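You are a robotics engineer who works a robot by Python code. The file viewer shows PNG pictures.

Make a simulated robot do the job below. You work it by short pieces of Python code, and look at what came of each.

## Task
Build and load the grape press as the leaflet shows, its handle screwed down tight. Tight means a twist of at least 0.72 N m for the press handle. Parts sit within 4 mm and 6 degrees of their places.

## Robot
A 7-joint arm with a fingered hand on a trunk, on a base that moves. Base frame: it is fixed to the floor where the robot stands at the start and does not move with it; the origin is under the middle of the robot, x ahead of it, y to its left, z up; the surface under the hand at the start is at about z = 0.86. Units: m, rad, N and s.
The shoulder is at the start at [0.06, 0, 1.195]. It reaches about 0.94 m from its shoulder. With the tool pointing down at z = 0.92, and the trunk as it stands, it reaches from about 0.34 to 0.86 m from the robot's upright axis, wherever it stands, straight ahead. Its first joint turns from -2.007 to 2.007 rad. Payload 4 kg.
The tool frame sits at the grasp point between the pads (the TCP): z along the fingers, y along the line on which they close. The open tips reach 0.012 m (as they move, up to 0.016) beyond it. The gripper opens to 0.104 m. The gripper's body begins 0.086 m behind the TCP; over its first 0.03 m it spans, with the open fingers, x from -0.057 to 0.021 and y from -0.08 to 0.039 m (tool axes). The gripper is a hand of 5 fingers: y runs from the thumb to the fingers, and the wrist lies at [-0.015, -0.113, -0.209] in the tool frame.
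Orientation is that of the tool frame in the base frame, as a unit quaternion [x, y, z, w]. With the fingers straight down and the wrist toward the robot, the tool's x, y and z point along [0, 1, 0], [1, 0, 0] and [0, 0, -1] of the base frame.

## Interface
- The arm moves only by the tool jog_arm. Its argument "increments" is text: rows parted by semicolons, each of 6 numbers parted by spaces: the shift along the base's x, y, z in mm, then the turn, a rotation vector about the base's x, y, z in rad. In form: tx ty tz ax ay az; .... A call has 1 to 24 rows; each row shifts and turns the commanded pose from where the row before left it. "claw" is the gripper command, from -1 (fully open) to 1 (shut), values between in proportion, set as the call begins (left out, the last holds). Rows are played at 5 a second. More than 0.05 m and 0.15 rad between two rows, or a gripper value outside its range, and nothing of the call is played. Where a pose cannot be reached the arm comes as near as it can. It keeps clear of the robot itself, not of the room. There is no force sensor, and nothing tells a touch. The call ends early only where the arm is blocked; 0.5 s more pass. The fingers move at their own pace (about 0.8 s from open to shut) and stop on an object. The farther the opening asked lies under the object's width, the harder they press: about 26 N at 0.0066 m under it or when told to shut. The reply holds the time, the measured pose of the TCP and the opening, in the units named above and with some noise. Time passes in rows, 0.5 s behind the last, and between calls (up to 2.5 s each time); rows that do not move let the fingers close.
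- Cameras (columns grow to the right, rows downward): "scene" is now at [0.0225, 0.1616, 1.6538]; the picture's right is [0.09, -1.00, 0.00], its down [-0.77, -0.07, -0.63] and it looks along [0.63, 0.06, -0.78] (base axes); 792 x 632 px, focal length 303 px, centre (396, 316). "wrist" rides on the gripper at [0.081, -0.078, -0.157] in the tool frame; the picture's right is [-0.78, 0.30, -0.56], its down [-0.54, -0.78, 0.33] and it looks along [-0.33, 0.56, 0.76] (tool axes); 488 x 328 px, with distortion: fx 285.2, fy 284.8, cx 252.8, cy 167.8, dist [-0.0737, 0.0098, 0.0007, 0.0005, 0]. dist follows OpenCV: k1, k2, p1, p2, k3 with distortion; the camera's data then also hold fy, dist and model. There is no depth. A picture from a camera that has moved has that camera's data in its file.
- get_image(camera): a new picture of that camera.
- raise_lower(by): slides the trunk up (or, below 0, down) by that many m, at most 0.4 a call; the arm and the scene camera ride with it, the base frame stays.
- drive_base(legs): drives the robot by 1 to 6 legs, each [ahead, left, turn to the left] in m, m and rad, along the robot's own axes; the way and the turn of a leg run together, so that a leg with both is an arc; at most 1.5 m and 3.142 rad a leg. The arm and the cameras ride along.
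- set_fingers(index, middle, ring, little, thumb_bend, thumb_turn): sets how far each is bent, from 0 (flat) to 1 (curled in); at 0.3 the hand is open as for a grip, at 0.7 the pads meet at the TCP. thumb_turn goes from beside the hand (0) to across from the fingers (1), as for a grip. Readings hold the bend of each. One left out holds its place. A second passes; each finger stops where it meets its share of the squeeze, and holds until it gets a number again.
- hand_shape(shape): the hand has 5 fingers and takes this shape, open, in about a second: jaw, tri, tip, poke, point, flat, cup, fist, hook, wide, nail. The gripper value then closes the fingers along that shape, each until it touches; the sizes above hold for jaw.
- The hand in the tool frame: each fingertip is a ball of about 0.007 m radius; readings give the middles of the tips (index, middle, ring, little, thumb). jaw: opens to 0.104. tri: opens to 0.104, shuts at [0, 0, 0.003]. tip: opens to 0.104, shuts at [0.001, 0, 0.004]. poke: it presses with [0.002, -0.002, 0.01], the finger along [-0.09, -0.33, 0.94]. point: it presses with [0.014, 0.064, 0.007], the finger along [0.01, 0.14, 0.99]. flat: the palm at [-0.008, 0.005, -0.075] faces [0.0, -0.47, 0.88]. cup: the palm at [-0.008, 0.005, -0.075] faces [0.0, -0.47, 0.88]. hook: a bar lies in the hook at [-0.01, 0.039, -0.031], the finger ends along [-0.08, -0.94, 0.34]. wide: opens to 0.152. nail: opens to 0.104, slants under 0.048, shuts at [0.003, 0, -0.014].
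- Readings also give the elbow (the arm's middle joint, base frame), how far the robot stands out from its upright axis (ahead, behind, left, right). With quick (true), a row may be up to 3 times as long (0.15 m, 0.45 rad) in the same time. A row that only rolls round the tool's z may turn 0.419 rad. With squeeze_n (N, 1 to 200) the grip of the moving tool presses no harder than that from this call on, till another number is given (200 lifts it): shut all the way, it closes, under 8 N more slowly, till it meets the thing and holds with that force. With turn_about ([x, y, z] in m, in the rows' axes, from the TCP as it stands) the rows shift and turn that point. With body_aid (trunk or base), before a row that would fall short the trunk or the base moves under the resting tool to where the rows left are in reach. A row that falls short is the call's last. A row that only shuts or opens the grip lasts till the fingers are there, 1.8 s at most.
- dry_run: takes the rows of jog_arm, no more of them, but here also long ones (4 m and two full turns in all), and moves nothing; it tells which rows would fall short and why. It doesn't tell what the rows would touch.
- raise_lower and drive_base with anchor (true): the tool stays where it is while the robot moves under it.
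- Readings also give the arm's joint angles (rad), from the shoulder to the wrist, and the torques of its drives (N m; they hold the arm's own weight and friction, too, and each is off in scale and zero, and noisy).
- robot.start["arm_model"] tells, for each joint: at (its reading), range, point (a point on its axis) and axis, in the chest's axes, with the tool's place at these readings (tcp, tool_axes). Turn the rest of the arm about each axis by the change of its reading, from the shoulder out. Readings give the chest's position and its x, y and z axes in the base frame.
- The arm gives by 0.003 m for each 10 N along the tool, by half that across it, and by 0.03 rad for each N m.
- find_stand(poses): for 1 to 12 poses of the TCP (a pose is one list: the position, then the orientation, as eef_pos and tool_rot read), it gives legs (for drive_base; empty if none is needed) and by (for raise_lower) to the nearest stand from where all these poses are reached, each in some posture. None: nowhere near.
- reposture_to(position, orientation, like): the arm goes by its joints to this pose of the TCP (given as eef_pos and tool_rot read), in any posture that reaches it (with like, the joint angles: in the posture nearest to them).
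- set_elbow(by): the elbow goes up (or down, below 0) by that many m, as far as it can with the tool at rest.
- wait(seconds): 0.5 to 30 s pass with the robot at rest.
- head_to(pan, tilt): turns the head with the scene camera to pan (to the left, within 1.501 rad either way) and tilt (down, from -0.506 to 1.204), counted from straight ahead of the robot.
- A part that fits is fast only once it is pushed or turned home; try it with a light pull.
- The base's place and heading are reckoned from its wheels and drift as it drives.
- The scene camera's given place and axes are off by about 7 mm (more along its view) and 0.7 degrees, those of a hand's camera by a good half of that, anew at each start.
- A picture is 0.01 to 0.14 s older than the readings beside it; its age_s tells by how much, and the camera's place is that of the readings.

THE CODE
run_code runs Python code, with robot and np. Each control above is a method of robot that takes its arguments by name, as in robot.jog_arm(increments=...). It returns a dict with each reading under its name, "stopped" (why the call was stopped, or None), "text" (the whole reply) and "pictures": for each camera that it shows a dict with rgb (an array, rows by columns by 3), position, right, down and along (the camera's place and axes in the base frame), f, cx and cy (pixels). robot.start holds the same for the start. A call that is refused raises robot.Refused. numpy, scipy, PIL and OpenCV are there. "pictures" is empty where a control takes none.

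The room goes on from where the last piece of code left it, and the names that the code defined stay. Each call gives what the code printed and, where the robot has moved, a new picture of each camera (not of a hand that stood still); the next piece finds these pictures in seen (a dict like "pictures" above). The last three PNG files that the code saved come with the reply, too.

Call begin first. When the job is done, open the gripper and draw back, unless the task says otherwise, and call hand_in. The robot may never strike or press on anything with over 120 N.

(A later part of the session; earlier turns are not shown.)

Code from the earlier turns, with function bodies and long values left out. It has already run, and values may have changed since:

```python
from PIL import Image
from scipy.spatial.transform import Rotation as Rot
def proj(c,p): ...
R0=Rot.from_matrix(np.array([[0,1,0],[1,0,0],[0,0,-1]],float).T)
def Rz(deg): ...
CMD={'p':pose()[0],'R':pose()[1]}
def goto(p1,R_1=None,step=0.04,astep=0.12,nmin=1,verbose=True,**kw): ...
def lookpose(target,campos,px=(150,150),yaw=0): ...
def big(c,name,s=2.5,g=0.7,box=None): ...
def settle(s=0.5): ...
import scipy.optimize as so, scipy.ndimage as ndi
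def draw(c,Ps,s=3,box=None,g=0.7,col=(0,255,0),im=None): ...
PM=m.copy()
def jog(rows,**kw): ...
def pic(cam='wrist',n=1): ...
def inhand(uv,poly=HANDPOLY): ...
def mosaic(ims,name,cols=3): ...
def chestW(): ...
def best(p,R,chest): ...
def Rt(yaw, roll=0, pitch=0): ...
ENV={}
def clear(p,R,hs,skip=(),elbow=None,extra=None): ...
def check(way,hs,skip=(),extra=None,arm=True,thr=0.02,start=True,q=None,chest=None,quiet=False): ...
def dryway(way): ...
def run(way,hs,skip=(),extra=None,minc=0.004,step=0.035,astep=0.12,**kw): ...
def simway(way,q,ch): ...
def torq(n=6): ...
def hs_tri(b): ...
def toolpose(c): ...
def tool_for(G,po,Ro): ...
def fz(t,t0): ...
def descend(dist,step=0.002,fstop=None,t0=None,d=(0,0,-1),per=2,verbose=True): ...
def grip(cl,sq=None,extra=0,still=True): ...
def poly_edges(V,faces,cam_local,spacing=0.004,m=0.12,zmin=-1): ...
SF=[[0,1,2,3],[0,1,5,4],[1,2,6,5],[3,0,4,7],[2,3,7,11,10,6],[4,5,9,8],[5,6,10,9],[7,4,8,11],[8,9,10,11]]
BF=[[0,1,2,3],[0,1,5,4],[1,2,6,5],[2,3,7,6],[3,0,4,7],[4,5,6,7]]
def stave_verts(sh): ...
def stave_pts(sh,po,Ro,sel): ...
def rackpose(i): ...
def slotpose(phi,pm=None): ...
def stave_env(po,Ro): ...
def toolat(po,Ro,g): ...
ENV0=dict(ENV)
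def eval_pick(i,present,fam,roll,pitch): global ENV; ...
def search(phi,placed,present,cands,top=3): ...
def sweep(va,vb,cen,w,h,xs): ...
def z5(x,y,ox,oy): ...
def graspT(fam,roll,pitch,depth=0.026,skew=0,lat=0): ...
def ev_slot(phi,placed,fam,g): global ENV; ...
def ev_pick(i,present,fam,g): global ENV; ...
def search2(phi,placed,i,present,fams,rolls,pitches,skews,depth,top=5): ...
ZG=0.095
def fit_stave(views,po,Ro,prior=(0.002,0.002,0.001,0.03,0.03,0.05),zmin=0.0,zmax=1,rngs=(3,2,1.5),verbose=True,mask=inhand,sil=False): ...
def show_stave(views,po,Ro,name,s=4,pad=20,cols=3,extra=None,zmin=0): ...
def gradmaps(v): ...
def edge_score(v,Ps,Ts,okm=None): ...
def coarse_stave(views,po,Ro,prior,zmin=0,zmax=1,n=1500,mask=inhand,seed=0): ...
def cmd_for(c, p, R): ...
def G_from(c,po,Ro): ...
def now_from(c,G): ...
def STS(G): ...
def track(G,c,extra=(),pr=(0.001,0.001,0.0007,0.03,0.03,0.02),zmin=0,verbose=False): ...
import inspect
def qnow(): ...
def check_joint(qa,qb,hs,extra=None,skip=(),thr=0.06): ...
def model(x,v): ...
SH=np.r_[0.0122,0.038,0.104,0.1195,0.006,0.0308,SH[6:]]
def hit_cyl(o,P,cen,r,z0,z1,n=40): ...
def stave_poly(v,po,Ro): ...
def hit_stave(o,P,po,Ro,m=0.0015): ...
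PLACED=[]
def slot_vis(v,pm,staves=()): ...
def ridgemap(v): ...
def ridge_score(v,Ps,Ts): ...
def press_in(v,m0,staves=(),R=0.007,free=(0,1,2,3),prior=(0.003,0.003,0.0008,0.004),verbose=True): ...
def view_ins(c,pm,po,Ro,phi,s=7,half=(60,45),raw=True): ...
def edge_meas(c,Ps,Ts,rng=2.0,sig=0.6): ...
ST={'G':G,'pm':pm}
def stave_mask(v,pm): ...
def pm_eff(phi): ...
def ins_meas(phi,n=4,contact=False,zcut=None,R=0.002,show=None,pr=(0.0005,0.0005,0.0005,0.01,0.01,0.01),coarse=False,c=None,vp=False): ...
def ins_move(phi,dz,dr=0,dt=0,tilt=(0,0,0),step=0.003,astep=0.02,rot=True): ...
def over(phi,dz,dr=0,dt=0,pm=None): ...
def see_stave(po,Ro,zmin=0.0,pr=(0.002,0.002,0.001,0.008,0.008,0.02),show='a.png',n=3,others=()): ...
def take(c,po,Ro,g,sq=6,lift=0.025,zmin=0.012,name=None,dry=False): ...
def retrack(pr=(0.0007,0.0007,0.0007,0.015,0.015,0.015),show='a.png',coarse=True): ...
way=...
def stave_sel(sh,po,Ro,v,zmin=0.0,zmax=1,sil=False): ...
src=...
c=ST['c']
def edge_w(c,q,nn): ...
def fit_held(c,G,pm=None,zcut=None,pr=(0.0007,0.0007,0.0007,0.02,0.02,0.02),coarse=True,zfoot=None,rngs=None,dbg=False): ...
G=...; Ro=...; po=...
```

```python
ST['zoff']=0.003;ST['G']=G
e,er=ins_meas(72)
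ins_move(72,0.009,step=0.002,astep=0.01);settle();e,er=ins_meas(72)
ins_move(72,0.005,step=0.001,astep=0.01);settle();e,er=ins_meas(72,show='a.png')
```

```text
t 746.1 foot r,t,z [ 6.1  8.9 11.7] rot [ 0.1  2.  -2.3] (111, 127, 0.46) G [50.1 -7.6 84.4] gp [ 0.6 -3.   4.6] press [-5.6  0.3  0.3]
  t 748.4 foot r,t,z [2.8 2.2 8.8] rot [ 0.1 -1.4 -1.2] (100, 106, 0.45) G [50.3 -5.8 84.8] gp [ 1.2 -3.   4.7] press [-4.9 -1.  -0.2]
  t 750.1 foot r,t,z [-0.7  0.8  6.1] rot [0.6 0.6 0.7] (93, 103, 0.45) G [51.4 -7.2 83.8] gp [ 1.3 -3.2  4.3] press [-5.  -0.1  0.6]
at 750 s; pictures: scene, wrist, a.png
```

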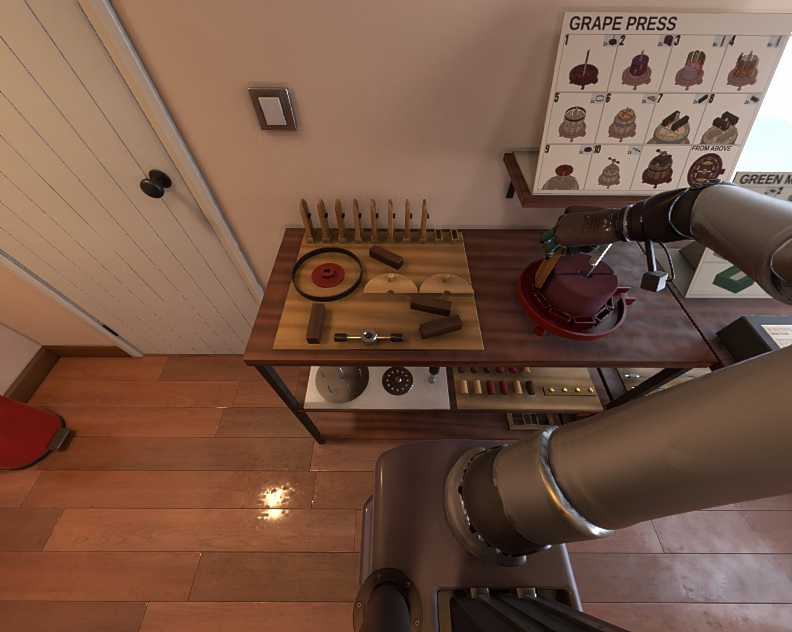

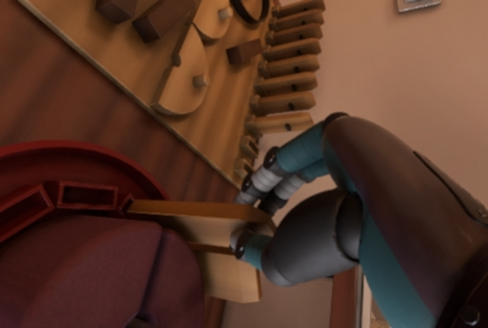

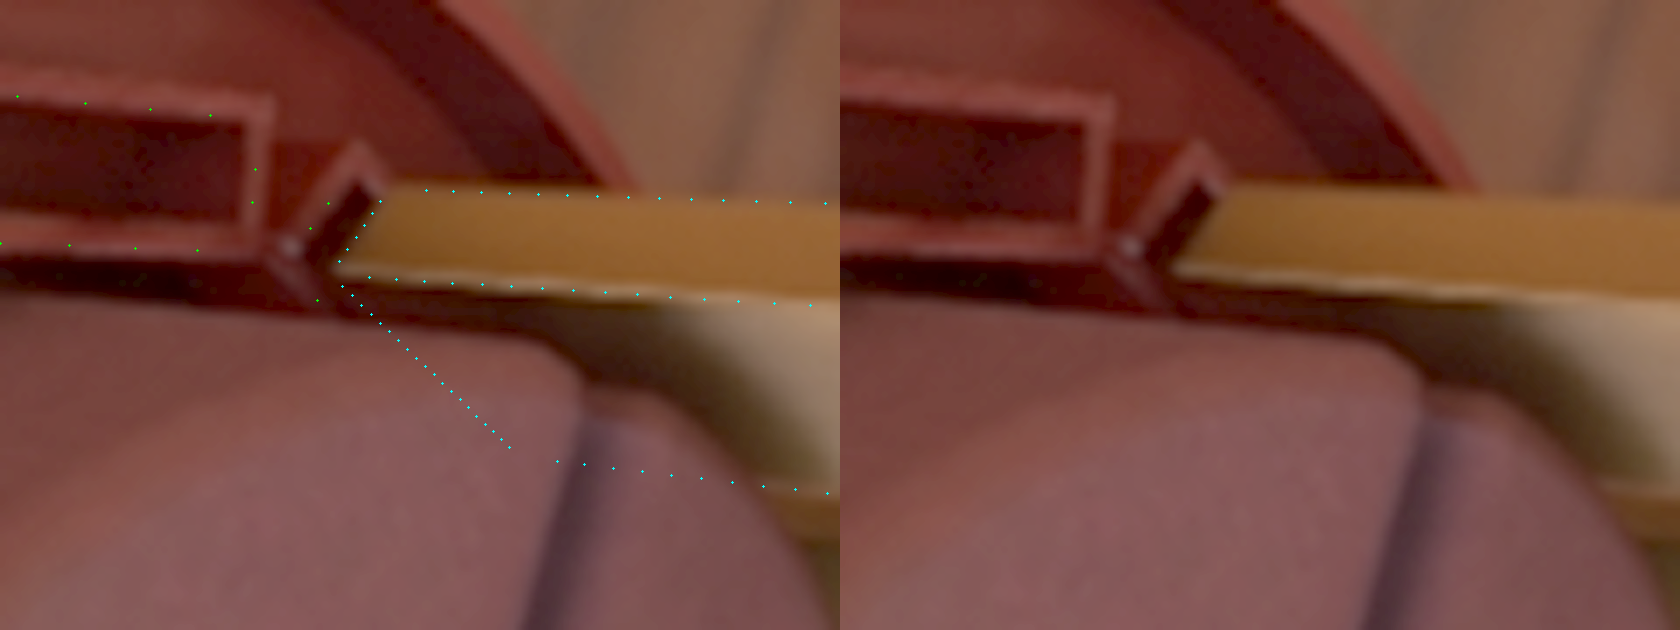

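```python
def try_insert(phi,dr=0,dt=0,zstart=0.004,fmax=2.0,t0=None):
    for k in range(3):
        ins_move(phi,zstart,dr,dt,step=0.001,rot=False);settle();e,er=ins_meas(phi)
        if abs(e[0]-dr)<0.0005 and abs(e[1]-dt)<0.0006: break
    t0=torq(3) if t0 is None else t0;z=e[2];Rs=slotpose(phi)[1];log=[]
    while z>-0.006:
        cor=Rs.apply([dr-e[0],dt-e[1],0])*0.5 if z>0.0015 else np.zeros(3)
        jog([np.r_[cor*500+[0,0,-0.6],0,0,0]]*2);f=fz(torq(1),t0);print('  F %.1f'%f,end='')
        e,er=ins_meas(phi,zcut=(ST['pm'][2]+0.006 if z<0.001 else None));z-=0.0012
        if f>fmax: print('BLOCKED');return False,t0
    return True,t0
def seat(phi,t0,fstop=3.5):
    out=descend(0.024,0.0015,fstop=fstop,t0=t0,per=1)
    return ins_meas(phi,zcut=0.946,show='a.png')
ok,t0=try_insert(72)
if ok: seat(72,t0)
else: ins_meas(72,show='a.png')
```

```text
t 751.3 foot r,t,z [-0.6 -0.6  3.6] rot [0.7 0.7 0.6] (92, 101, 0.43) G [51.5 -7.2 83.5] gp [ 1.3 -3.3  4.1] press [-6.5 -0.7  0.3]
  t 752.1 foot r,t,z [-0.2 -0.2  4.2] rot [0.6 0.7 0.4] (92, 102, 0.46) G [51.5 -7.4 83.4] gp [ 1.4 -3.4  4. ] press [-6.3  0.4  0.1]
  F -0.0  t 754.9 foot r,t,z [2.7 3.1 4.8] rot [ 1.7 -0.5  2.1] (97, 105, 0.45) G [52.9 -5.1 82.4] gp [ 1.3 -3.1  3.9] press [-4.3  0.   0.7]
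  F -0.2  t 756.3 foot r,t,z [0.2 1.3 2.5] rot [ 2.  -0.4  2. ] (94, 102, 0.44) G [53.1 -5.2 82.2] gp [ 1.3 -3.2  3.8] press [-4.9 -1.4  0.5]
  F 0.4  t 757.4 foot r,t,z [-0.1  1.   2.8] rot [ 2.1 -0.5  2.1] (94, 100, 0.45) G [53.4 -5.1 81.9] gp [ 1.3 -3.2  3.7] press [-3.6  0.3  0.9]
  F 3.2  t 758.7 foot r,t,z [-0.   1.2  2.2] rot [ 2.2 -0.1  2. ] (85, 91, 0.44) G [53.5 -5.6 81.6] gp [ 1.2 -3.1  3.5] press [-3.9 -0.8  0.6]
BLOCKED
  t 758.7 foot r,t,z [0.2 0.5 2.1] rot [ 1.9 -0.3  1.8] (90, 102, 0.4) G [52.9 -5.3 81.9] gp [ 1.1 -3.1  3.5] press [-3.9 -0.7  0.7]
at 759 s; pictures: scene, wrist, a.png
```

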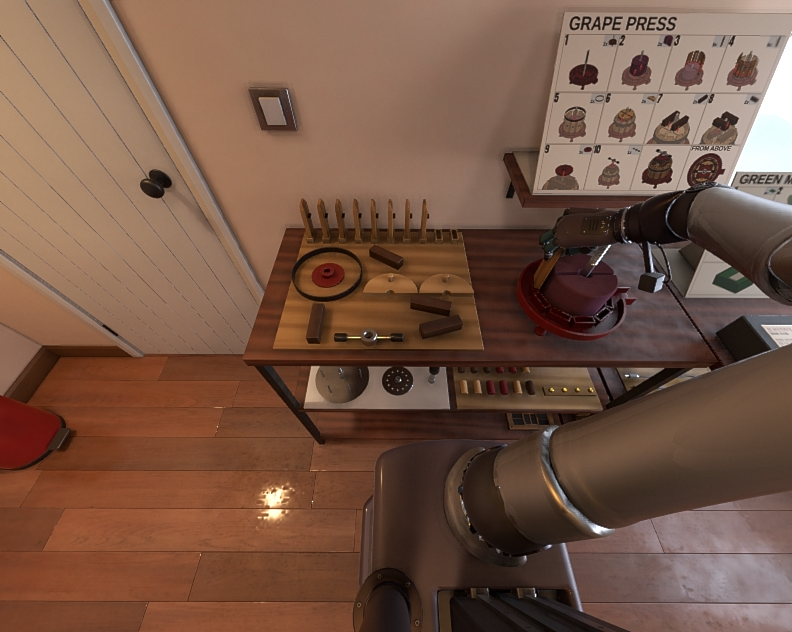

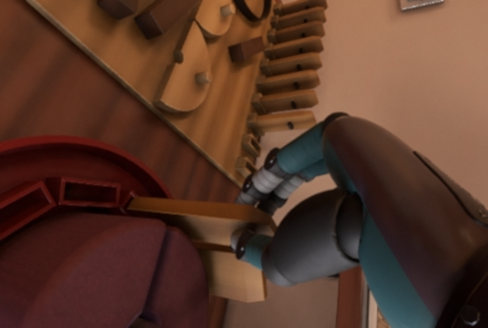

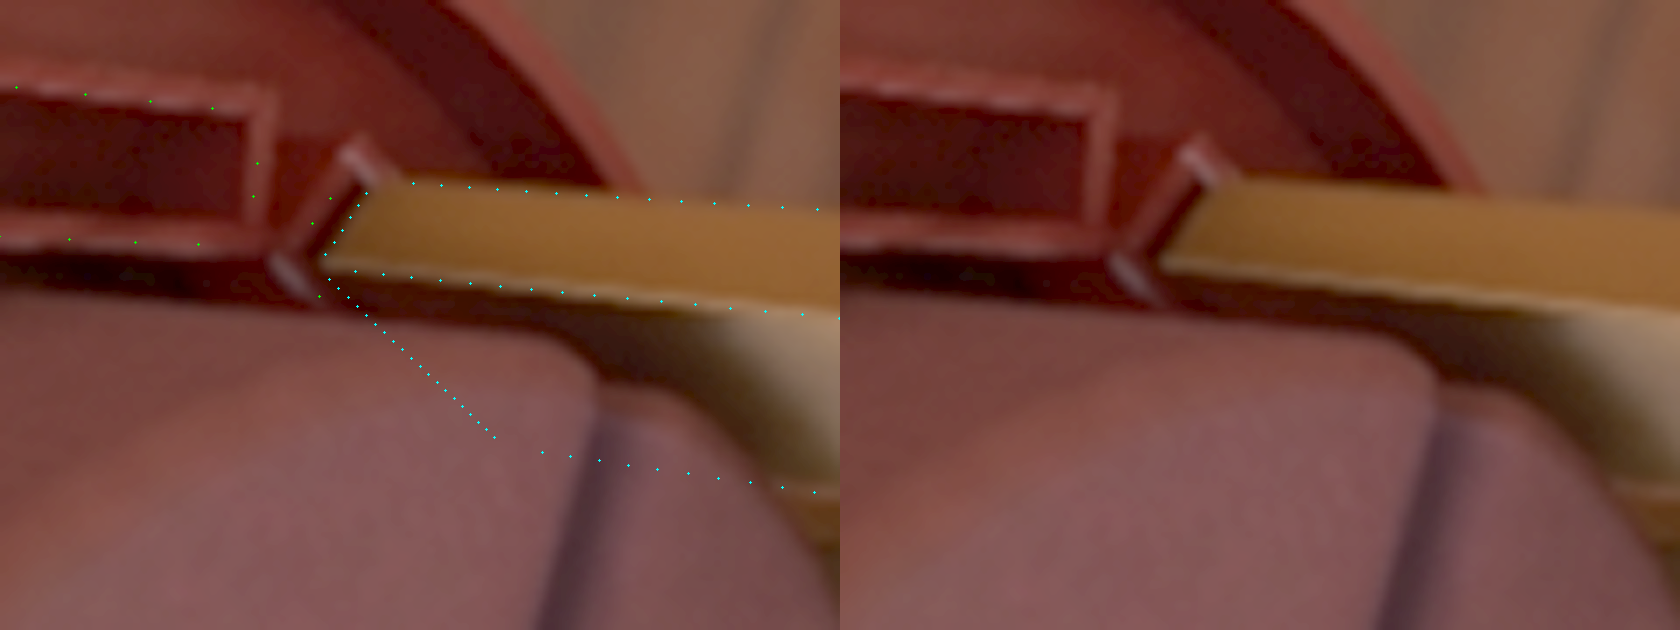

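```python
ST['zoff']=0.005
goto(CMD['p']+[0,0,0.004],step=0.001,verbose=False);e,er=ins_meas(72)
ins_move(72,0.004,step=0.001,astep=0.01);settle();e,er=ins_meas(72)
ok,t0=try_insert(72,zstart=0.0025)
if ok: seat(72,t0)
else: ins_meas(72,show='a.png')
```

```text
t 760.1 foot r,t,z [ 2.4 -3.5  2.3] rot [ 0.6 -0.6  1.3] (92, 102, 0.44) G [51.3 -4.9 83.4] gp [ 1.2 -3.   3.9] press [-3.6 -1.   0.6]
  t 761.9 foot r,t,z [-0.2  1.1  3.3] rot [ 0.  -0.1  0.1] (92, 103, 0.4) G [51.1 -4.6 83.6] gp [ 1.3 -3.   3.9] press [-5.7  0.2  0.1]
  t 763.2 foot r,t,z [-0.1 -1.3  1.7] rot [-0.2 -0.1 -0. ] (95, 101, 0.45) G [51.  -4.5 83.7] gp [ 1.3 -3.   3.9] press [-4.4 -0.8  0.3]
  t 764.6 foot r,t,z [2.3 1.9 1.9] rot [ 1.2 -0.9  0.6] (85, 103, 0.49) G [52.5 -2.8 82.3] gp [ 1.2 -2.7  3.5] press [-5.8 -0.8 -0.1]
  t 766.1 foot r,t,z [-0.8  1.6  3.2] rot [ 1.4 -0.6  0.9] (90, 103, 0.46) G [53.3 -3.2 81.8] gp [ 1.4 -2.8  3.4] press [-3.5 -0.8  0.4]
  F 0.1  t 768.9 foot r,t,z [-2.4  2.7  1.9] rot [2.4 0.3 2.1] (92, 103, 0.43) G [54.7 -5.2 80.8] gp [ 1.6 -3.   3.3] press [-6.1  0.2  0.5]
  F 0.5  t 770.3 foot r,t,z [0.3 1.7 1.5] rot [ 2.5 -0.1  1.8] (96, 102, 0.43) G [55.1 -4.3 80.7] gp [ 1.8 -3.   3.3] press [-5.2 -0.4  1. ]
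  F 0.1  t 771.5 foot r,t,z [-0.9  1.5 -0.1] rot [2.6 0.  1.8] (86, 92, 0.44) G [55.4 -4.4 80.5] gp [ 1.9 -3.   3.3] press [-4.9 -0.3  0.4]
  F 2.1  t 772.9 foot r,t,z [-0.8  1.7 -0.7] rot [2.6 0.5 2. ] (86, 92, 0.41) G [55.2 -5.3 80.4] gp [ 1.7 -3.   3.2] press [-4.8  0.2  0.4]
BLOCKED
  t 772.9 foot r,t,z [-0.3  1.  -0.5] rot [2.2 0.3 1.9] (92, 102, 0.39) G [54.5 -4.9 80.8] gp [ 1.5 -2.9  3.1] press [-4.8  0.2  0.3]
at 773 s; pictures: scene, wrist, a.png
```

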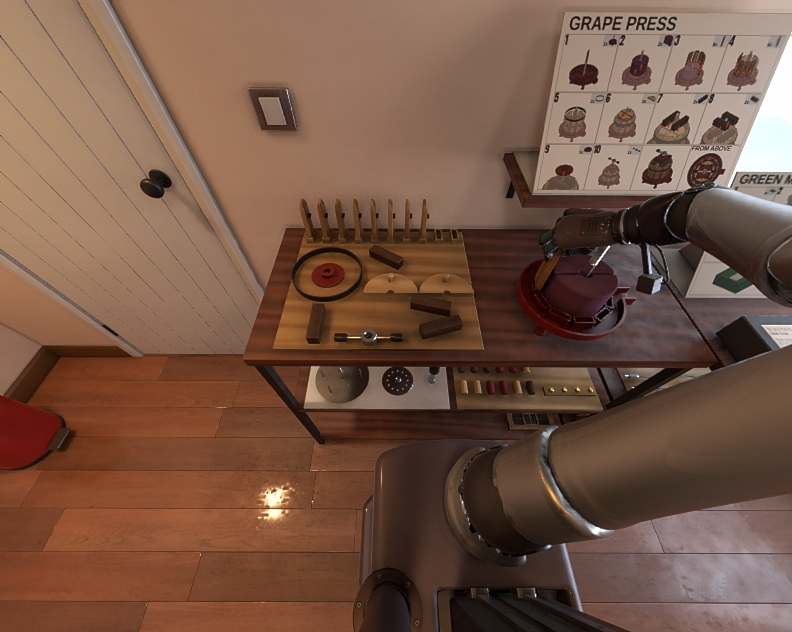

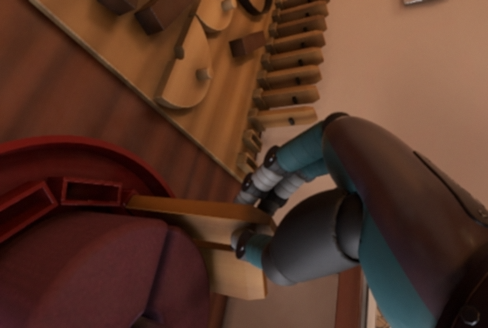

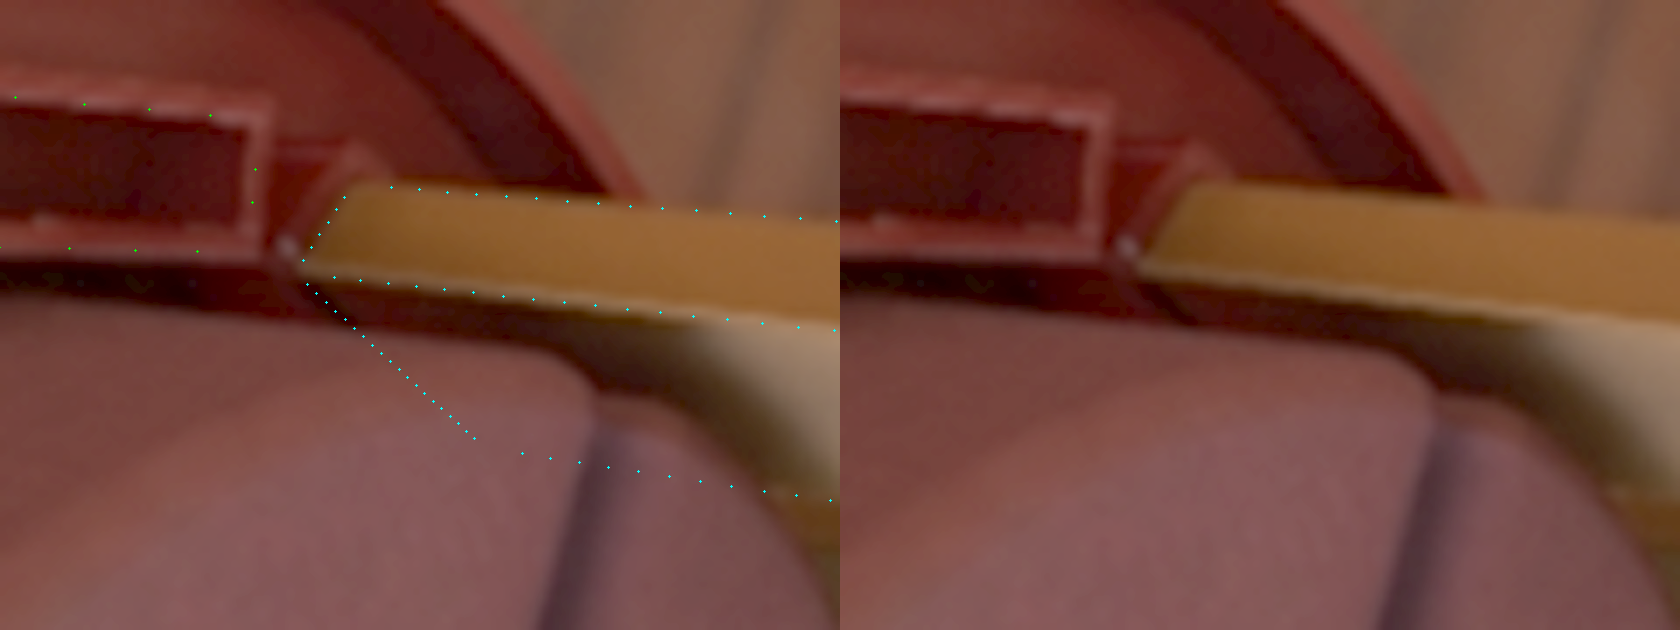

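```python
Rs=slotpose(72)[1]
jog([np.r_[0,0,0.8,0,0,0],np.r_[Rs.apply([0.2,-0.8,0]),0,0,0],np.r_[Rs.apply([0.2,-0.8,0]),0,0,0]]);print('F',round(fz(torq(1),t0),1));e,er=ins_meas(72)
for k in range(4):
    jog([np.r_[0,0,-0.6,0,0,0]]*2);f=fz(torq(1),t0);print('  F %.1f'%f,end='');e,er=ins_meas(72,zcut=0.946,show='a.png')
    if f>2.5: break
```

```text
F -0.1
  t 774.2 foot r,t,z [ 0.3 -0.1  0.5] rot [ 2.5 -0.3  1.9] (95, 100, 0.44) G [55.  -4.1 80.6] gp [ 1.7 -3.   3.3] press [-4.  -0.9  0.7]
  F -0.1  t 775.2 foot r,t,z [ 0.7 -0.3 -2.4] rot [ 2.7 -0.2  1.9] (87, 92, 0.45) G [55.4 -4.2 80.6] gp [ 1.9 -3.   3.3] press [-5.2 -1.   0.2]
  F 0.6  t 776.6 foot r,t,z [ 0.1  0.5 -2.6] rot [ 3.2 -0.3  0.7] (85, 91, 0.44) G [56.4 -4.2 79.8] gp [ 2.2 -3.   3.1] press [-4.8  0.5  0.4]
  F 0.7  t 777.7 foot r,t,z [-0.1  1.6 -3.2] rot [ 3.6 -0.3  0.3] (85, 91, 0.44) G [57.3 -4.1 79.4] gp [ 2.5 -3.1  3. ] press [-4.9 -1.2  0.5]
  F 0.5  t 778.8 foot r,t,z [-0.5  2.1 -4.8] rot [ 3.9 -0.1 -0. ] (84, 88, 0.46) G [57.7 -4.4 79.1] gp [ 2.6 -3.2  3. ] press [-5.5 -0.3  0.7]
at 779 s; pictures: scene, wrist, a.png
```

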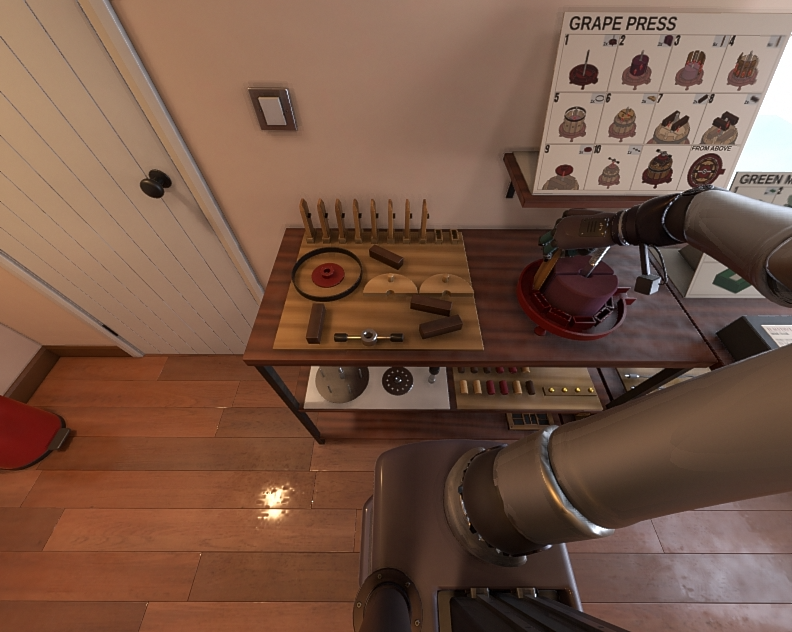

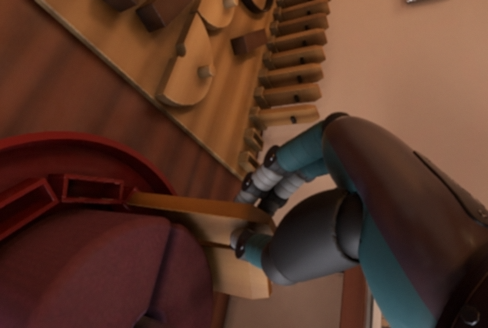

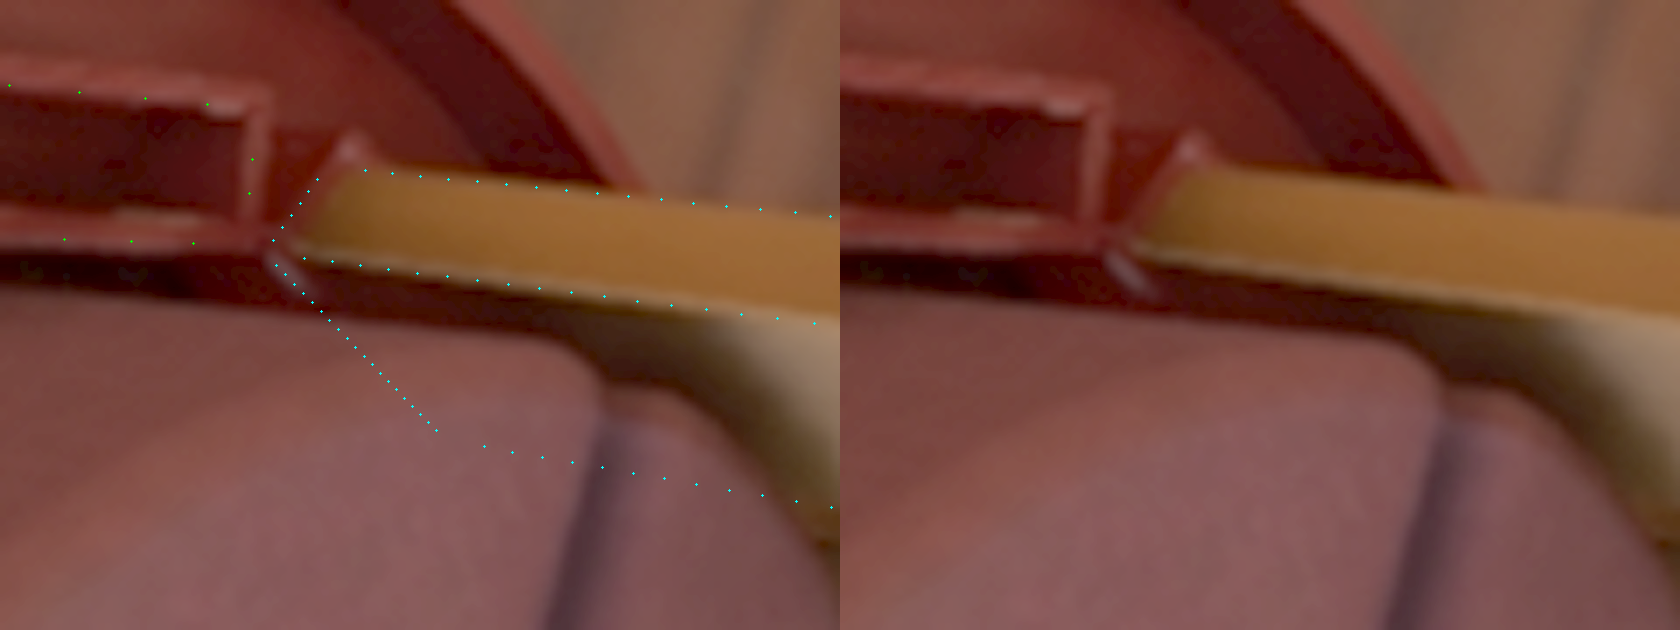

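```python
def straighten(phi,gain=0.8):
    c=ST['c'];po,Ro=ST['po'],ST['Ro'];Rs=slotpose(phi,ST['pm'])[1]
    dR=Rot.from_rotvec((Rs*Ro.inv()).as_rotvec()*gain);pt,_=toolpose(c);pc,Rc_=c['cmd']
    piv=po+Ro.apply([0,0,0.003]);p=piv+dR.apply(pt-piv)
    goto(pc+(p-pt),dR*Rc_,step=0.0015,astep=0.015,verbose=False)
straighten(72);print('F',round(fz(torq(1),t0),1));e,er=ins_meas(72,zcut=0.946)
e,er=seat(72,t0)
```

```text
F 0.4
  t 780.7 foot r,t,z [-0.6  2.3 -5.7] rot [ 1.1  0.2 -0.1] (85, 89, 0.42) G [58.5 -4.1 78.9] gp [ 2.9 -3.2  3. ] press [-5.9 -0.9  0.8]
descent (mm,F,dz): [(1.5, 1.1, np.float64(-2.1)), (3.0, 1.2, np.float64(0.5)), (4.5, 1.3, np.float64(0.3)), (6.0, 1.2, np.float64(-0.3)), (7.5, 1.3, np.float64(-0.2)), (9.0, 1.7, np.float64(0.1)), (10.5, 2.0, np.float64(0.4)), (12.0, 1.0, np.float64(-1.4)), (13.5, 1.9, np.float64(-0.7)), (15.0, 1.9, np.float64(-1.0)), (16.5, 3.0, np.float64(-0.4)), (18.0, 3.3, np.float64(-0.4)), (19.5, 3.8, np.float64(-1.0))]
  t 787.9 foot r,t,z [ -0.9   2.6 -22.5] rot [ 1.6  0.5 -0.6] (77, 80, 0.4) G [58.5 -4.4 77.6] gp [ 2.3 -3.   2.3] press [-5.7 -0.1  0.8]
at 788 s; pictures: scene, wrist, a.png
```

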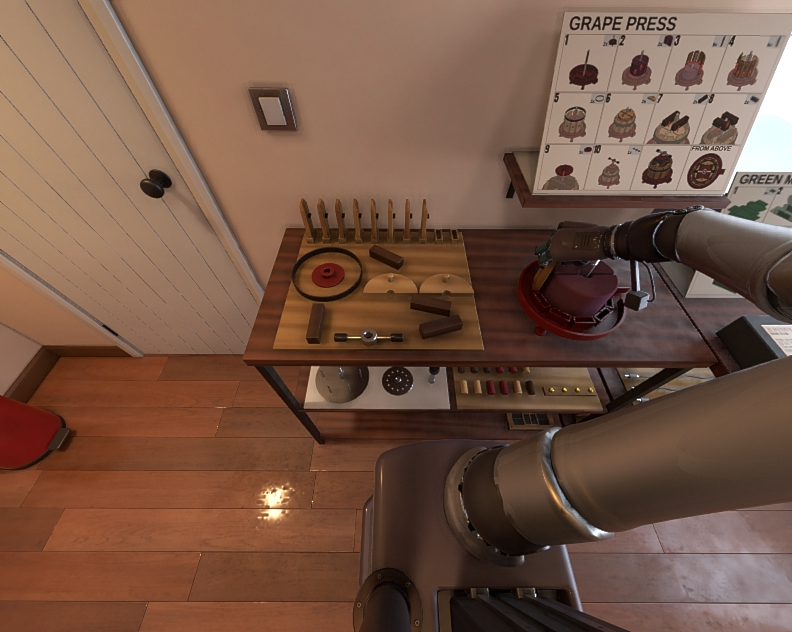

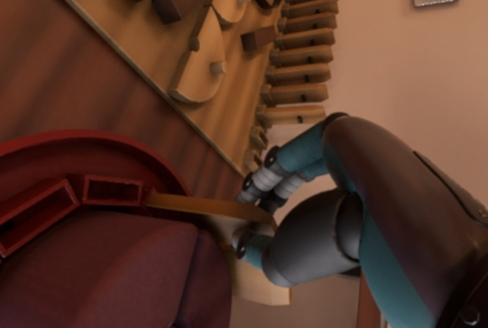

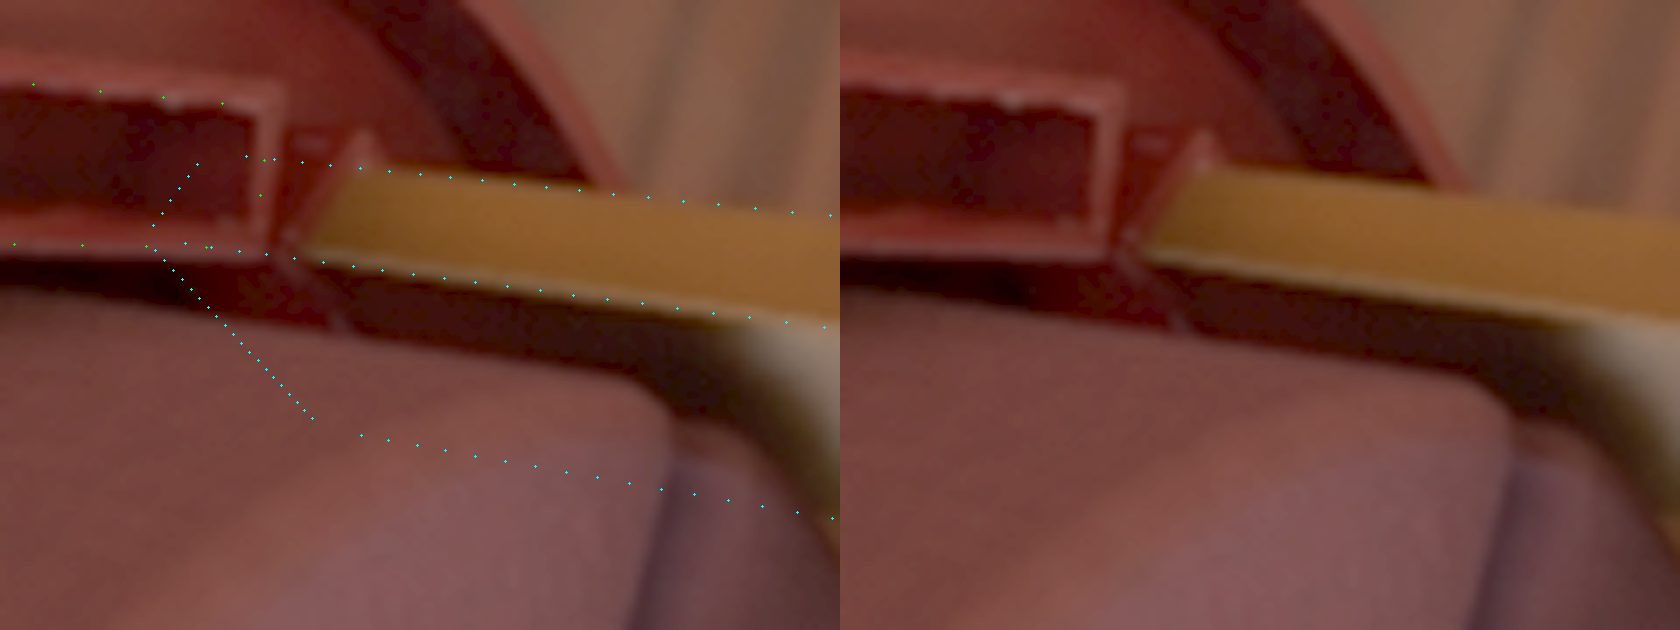

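```python
descend(0.002,0.001,fstop=6,t0=t0,per=1);e,er=ins_meas(72,zcut=0.946)
grip(0.55)
def placed(phi):
    PLACED.append(phi);ENV[f'st{phi}']=ENV0[f'st{phi}']=stave_env(*slotpose(phi))
placed(72)
Rs=slotpose(72)[1];p0=CMD['p'].copy()
run([(p0+Rs.apply([0,0.022,0.025]),CMD['R'])],hs_tri(0.61),step=0.003,minc=-0.008);settle();v1=pic('wrist',4)
run([(p0+Rs.apply([0.02,0.04,0.06]),CMD['R'])],hs_tri(0.61),step=0.005,minc=-0.004);settle();v2=pic('wrist',4)
def seated(v,phis,pm0=None,show='a.png'):
    a=press_in(v,ST['pm'] if pm0 is None else pm0,R=0.004);ims=None
    for phi in phis:
        PL=PLACED[:];PLACED[:]=[x for x in PL if x!=phi]
        try: po,Ro,inf=fit_held(v,G_from(v,*slotpose(phi,a)),a,zcut=0.946,pr=(0.002,0.002,0.003,0.02,0.02,0.015))
        finally: PLACED[:]=PL
        ps,Rs=slotpose(phi,a);print('   seated',phi,'at rim',np.round(Rs.inv().apply(po+Ro.apply([0,0,0.02])-ps-[0,0,0.02])*1000,1),np.round(np.degrees((Rs.inv()*Ro).as_rotvec()),1),inf)
        ims=draw(v,stave_pts(SH,po,Ro,stave_sel(SH,po,Ro,v,0.025))[0],3,im=ims,g=0.6)
    if show: Image.fromarray(ims).save(show)
seated(v1,[72,36])
```

```text
descent (mm,F,dz): [(1.0, 5.1, np.float64(0.7)), (2.0, 7.2, np.float64(2.5))]
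  t 789.3 foot r,t,z [ -0.6   2.1 -24.7] rot [ 2.2  0.9 -0.5] (72, 75, 0.42) G [58.5 -4.8 76. ] gp [ 1.3 -3.1  1.4] press [-7.7 -0.5  0.8]
grip w 0.0243 [0.61, 0.61, 0.95, 0.96, 0.6, 1.0] [[8.4, 19.1, 4.4], [-8.3, 19.9, 4.1], [-25.5, -7.0, -55.4], [-35.6, -8.5, -62.2], [-0.2, -19.3, 3.2]]
clearance: {'st72': (2, 'index', 0), 'mash': (9, 'thumb', 0)} ik err 0.0000 margin 0.45 minq6 0.89 q [ 1.5   0.41  0.94  1.78  0.64  0.95 -2.52]
 cmd [ 0.49   -0.1913  1.0389] err mm [-1.   2.  -1.5] deg [0.1 0.6 0.1] w 0.0243 q [ 1.46  0.38  0.88  1.79  0.67  0.97 -2.54]
clearance: {'st72': (7, 'middle', 0)} ik err 0.0000 margin 0.45 minq6 0.97 q [ 1.5   0.25  0.9   1.81  0.76  1.05 -2.52]
 cmd [ 0.4794 -0.1666  1.0739] err mm [-0.3  2.3 -0.1] deg [0.  0.5 0.1] w 0.0243 q [ 1.52  0.24  0.92  1.81  0.75  1.05 -2.51]
  press shift mm [-5.   0.1  0.3] yaw 0.03 n 28 / 31 med 0.22
   seated 72 at rim [-1.1  3.   2. ] [ 0.6  1.2 -1.1] (73, 85, 0.43)
   seated 36 at rim [1.3 2.1 0.1] [ 0.7 -0.5 -0.1] (5, 6, 0.56)
at 797 s; pictures: scene, wrist, a.png
```

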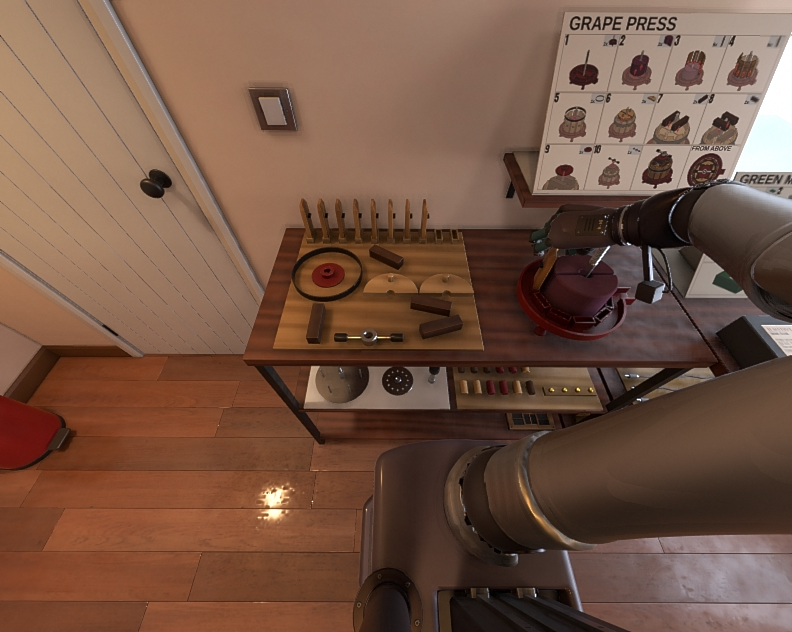

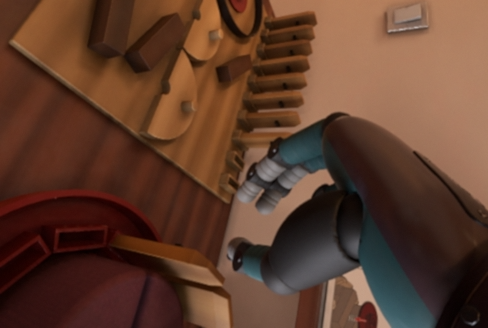

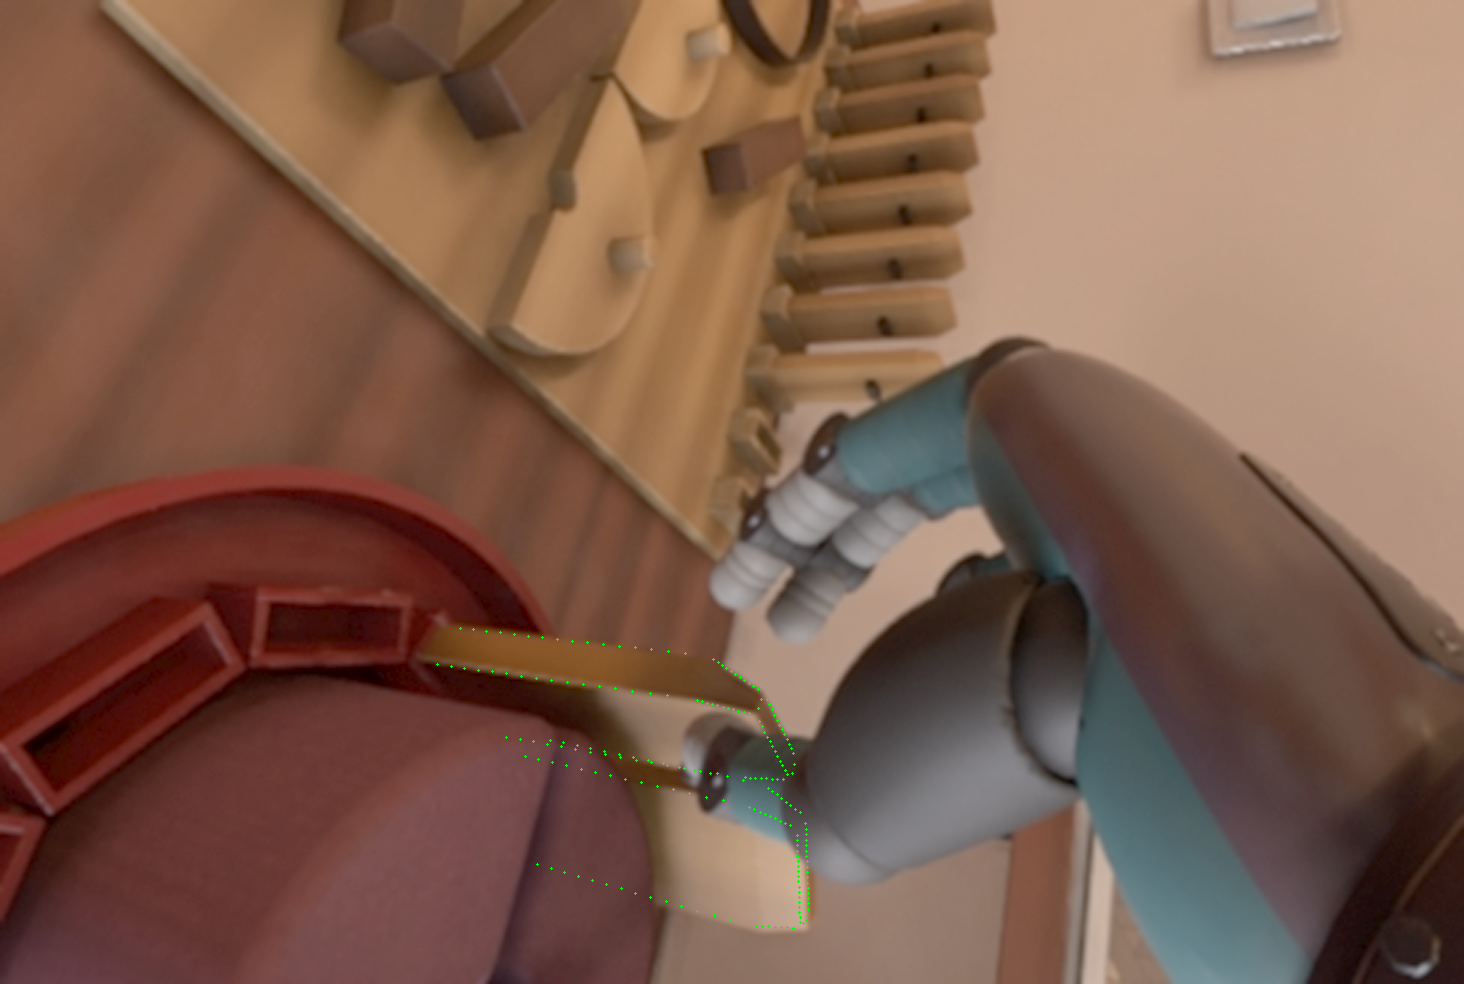

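```python
ch=chestW()
for roll in(72,76,80,84):
    g=graspT(0,roll,0,0.022);w2,p2,R2=ev_pick(7,list(range(8)),0,g);w,p,R=ev_slot(0,[36,72],0,g)
    print(roll,'slot',round(w[0]*1000),w[1:],best(p,R,ch),'| pick',round(w2[0]*1000),w2[1:],best(p2,R2,ch))
    for dz in(0.027,0.0):
        p,R=toolat(*slotpose(0),g);print('    ',dz,{k:(round(d*1000),str(l)) for k,(d,l) in clear(p+[0,0,dz],R,hs_tri(0.66)).items() if d<0.025})
print(list(ENV))
for dzc in(-0.1,0,0.1,0.2):
    g=graspT(0,80,0,0.022);print(dzc,best(*toolat(*slotpose(0),g),ch+[0,0,dzc]),best(*toolat(*rackpose(7),g),ch+[0,0,dzc]))
```

```text
72 slot -6 ('ledge', 'palm') ('ok margin 0.56', array([ 1.14,  1.15,  0.61,  0.91,  0.76,  1.44, -0.53])) | pick 6 ('rack6', 'thumb') ('ok margin 1.19', array([-0.68,  0.95, -0.53,  1.46,  1.66, -0.72,  0.58]))
     0.027 {'ledge': (-6, 'palm'), 'leaflet': (20, 'palm')}
     0.0 {'ledge': (19, 'palm'), 'mash': (12, 'thumb'), 'st36': (22, 'thumb')}
76 slot -2 ('ledge', 'palm') ('ok margin 0.55', array([ 1.15,  1.19,  0.64,  0.9 ,  0.77,  1.46, -0.49])) | pick 6 ('rack6', 'thumb') ('ok margin 1.18', array([-0.61,  0.94, -0.41,  1.47,  1.51, -0.83,  0.72]))
     0.027 {'ledge': (-1, 'palm'), 'leaflet': (24, 'palm')}
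     0.0 {'mash': (12, 'thumb'), 'st36': (22, 'thumb')}
80 slot 4 ('ledge', 'palm') ('ok margin 0.53', array([ 1.16,  1.23,  0.67,  0.89,  0.78,  1.47, -0.46])) | pick 6 ('rack6', 'thumb') ('ok margin 1.04', array([-0.5 ,  0.94, -0.24,  1.48,  1.35, -0.97,  0.81]))
     0.027 {'ledge': (5, 'palm'), 'mash': (25, 'little')}
     0.0 {'mash': (12, 'thumb'), 'st36': (22, 'thumb')}
84 slot 9 ('ledge', 'palm') ('ok margin 0.52', array([ 1.17,  1.26,  0.71,  0.88,  0.78,  1.48, -0.43])) | pick 6 ('rack6', 'thumb') ('ok margin 0.90', array([-0.39,  0.95, -0.07,  1.47,  1.21, -1.1 ,  0.87]))
     0.027 {'ledge': (10, 'palm'), 'mash': (22, 'little')}
     0.0 {'mash': (12, 'thumb'), 'st36': (23, 'thumb')}
['table', 'wall', 'ledge', 'leaflet', 'shelf', 'mailer', 'rod', 'pan', 'rack0', 'rack1', 'rack2', 'rack3', 'rack4', 'rack5', 'rack6', 'rack7', 'mash', 'parts', 'st36', 'st72']
-0.1 ('ok margin 0.49', array([ 1.16,  1.09,  0.71,  0.84,  0.81,  1.52, -0.3 ])) ('ok margin 1.12', array([-0.7 ,  0.8 , -0.55,  1.47,  1.6 , -0.78,  0.59]))
0 ('ok margin 0.53', array([ 1.16,  1.23,  0.67,  0.89,  0.78,  1.47, -0.46])) ('ok margin 1.04', array([-0.5 ,  0.94, -0.24,  1.48,  1.35, -0.97,  0.81]))
0.1 ('ok margin 0.55', array([ 1.14,  1.41,  0.66,  0.83,  0.72,  1.45, -0.58])) ('ok margin 0.88', array([-0.37,  1.15, -0.03,  1.4 ,  1.18, -1.13,  0.93]))
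0.2 ('ok margin 0.52', array([ 1.09,  1.64,  0.67,  0.63,  0.65,  1.48, -0.65])) ('ok margin 0.78', array([-0.29,  1.4 ,  0.08,  1.23,  1.06, -1.23,  0.98]))
at 797 s; pictures: none, as the robot has not moved
```

```python
pA,RA=lookpose([0.4925,-0.276,0.95],[0.42,-0.27,1.33],px=(150,160),yaw=10)
pB,RB=lookpose([0.4925,-0.276,0.95],[0.50,-0.23,1.345],px=(150,160),yaw=-15)
print(pA,np.degrees((R0.inv()*RA).as_rotvec()),pB,np.degrees((R0.inv()*RB).as_rotvec()))
way=[(np.array([0.47,-0.16,1.15]),Rt(60,-30)),(pA,RA),(pB,RB)]
[print(o) for o in simway([(CMD['p'],CMD['R'])]+way,qnow(),chestW())[0]]
check(way,hs_tri(0.6),thr=0.05);print(dryway(way))
```

```text
[ 0.464  -0.3467  1.1571] [15.7415 -1.6135 -9.1235] [ 0.4737 -0.3213  1.1757] [25.8644 -0.5115 17.7818]
[0] amp 0.4 mg 0.32 q6min 1.06 e 0.000 q [ 1.55  0.01  0.89  1.72  0.79  1.14 -2.13]
[1] amp 1.1 mg 0.35 q6min 1.10 e 0.000 q [ 1.13  0.54  0.59  0.98 -0.03  1.44 -0.81]
[2] amp 0.8 mg 0.46 q6min 1.44 e 0.000 q [ 0.89  0.52  0.43  0.89 -0.23  1.55 -0.27]
clearance: {'rod': (25, 'index', 1), 'st72': (38, 'thumb', 0)} ik err 0.0000 margin 0.32 minq6 1.05 q [ 0.73  0.5   0.11  0.89 -0.06  1.54 -0.35]
every row is in reach
at 797 s; pictures: scene, wrist
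```

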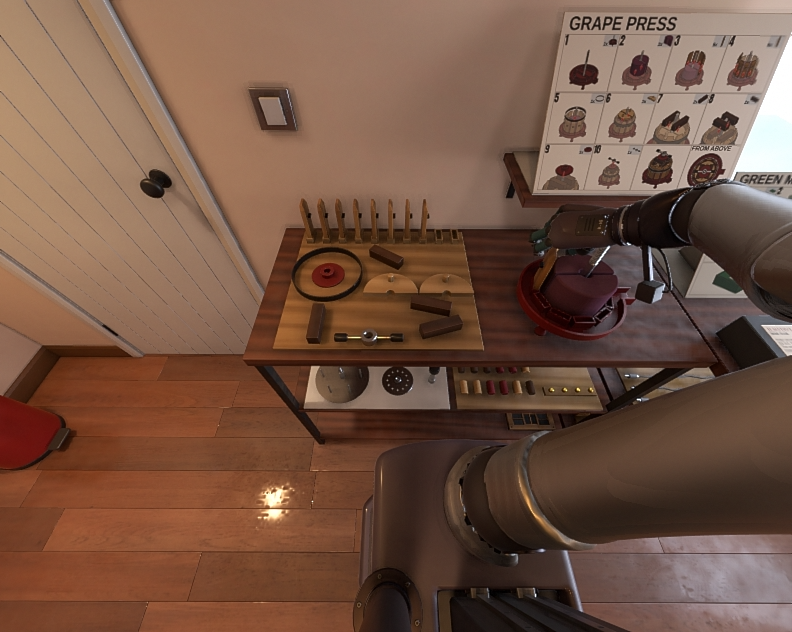

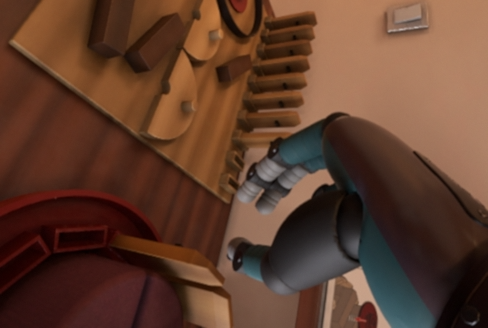

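```python
way=[(np.array([0.47,-0.16,1.17]),Rt(60,-30)),(pA+[0,0,0.005],RA)]
run(way,hs_tri(0.6),step=0.02,astep=0.1);settle();vA=pic('wrist',4)
run([(pB,RB)],hs_tri(0.6),step=0.015,astep=0.08);settle();vB=pic('wrist',4)
seated(vA,[36,72],PM,show=None);seated(vB,[36,72],PM,show=None)
mosaic([big(v,None,4,0.6,(40,50,260,270)) for v in(vA,vB)],'a.png',2)
```

```text
clearance: {} ik err 0.0000 margin 0.31 minq6 1.05 q [ 0.95  0.5   0.26  0.96  0.16  1.46 -0.9 ]
 cmd [ 0.464  -0.3467  1.1621] err mm [ 0.1  2.4 -2.6] deg [ 0.3 -0.1 -0.2] w 0.0243 q [ 1.13  0.53  0.6   0.98 -0.03  1.44 -0.8 ]
clearance: {} ik err 0.0000 margin 0.46 minq6 1.45 q [ 0.86  0.51  0.38  0.9  -0.21  1.54 -0.28]
 cmd [ 0.4737 -0.3213  1.1757] err mm [-0.9  1.6 -1.1] deg [ 0.3 -0.1 -0.1] w 0.0243 q [ 0.9   0.51  0.43  0.91 -0.22  1.54 -0.26]
  press shift mm [ 0.1  0.3 -0.1] yaw -0.04 n 67 / 69 med 0.05
   seated 36 at rim [ 0.1 -0.4  1.5] [ 0.1  1.4 -0.1] (39, 46, 0.42)
   seated 72 at rim [-3.5  2.9  1.4] [1.2 3.8 0.1] (67, 68, 0.41)
  press shift mm [ 0.8 -0.2  1.1] yaw -0.05 n 63 / 64 med 0.22
   seated 36 at rim [-1.9  0.1 -3.6] [ 1.2  3.3 -0.2] (60, 66, 0.32)
   seated 72 at rim [-2.3  0.2  5.2] [-0.4  0.  -0.1] (64, 75, 0.43)
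at 804 s; pictures: scene, wrist, a.png
```

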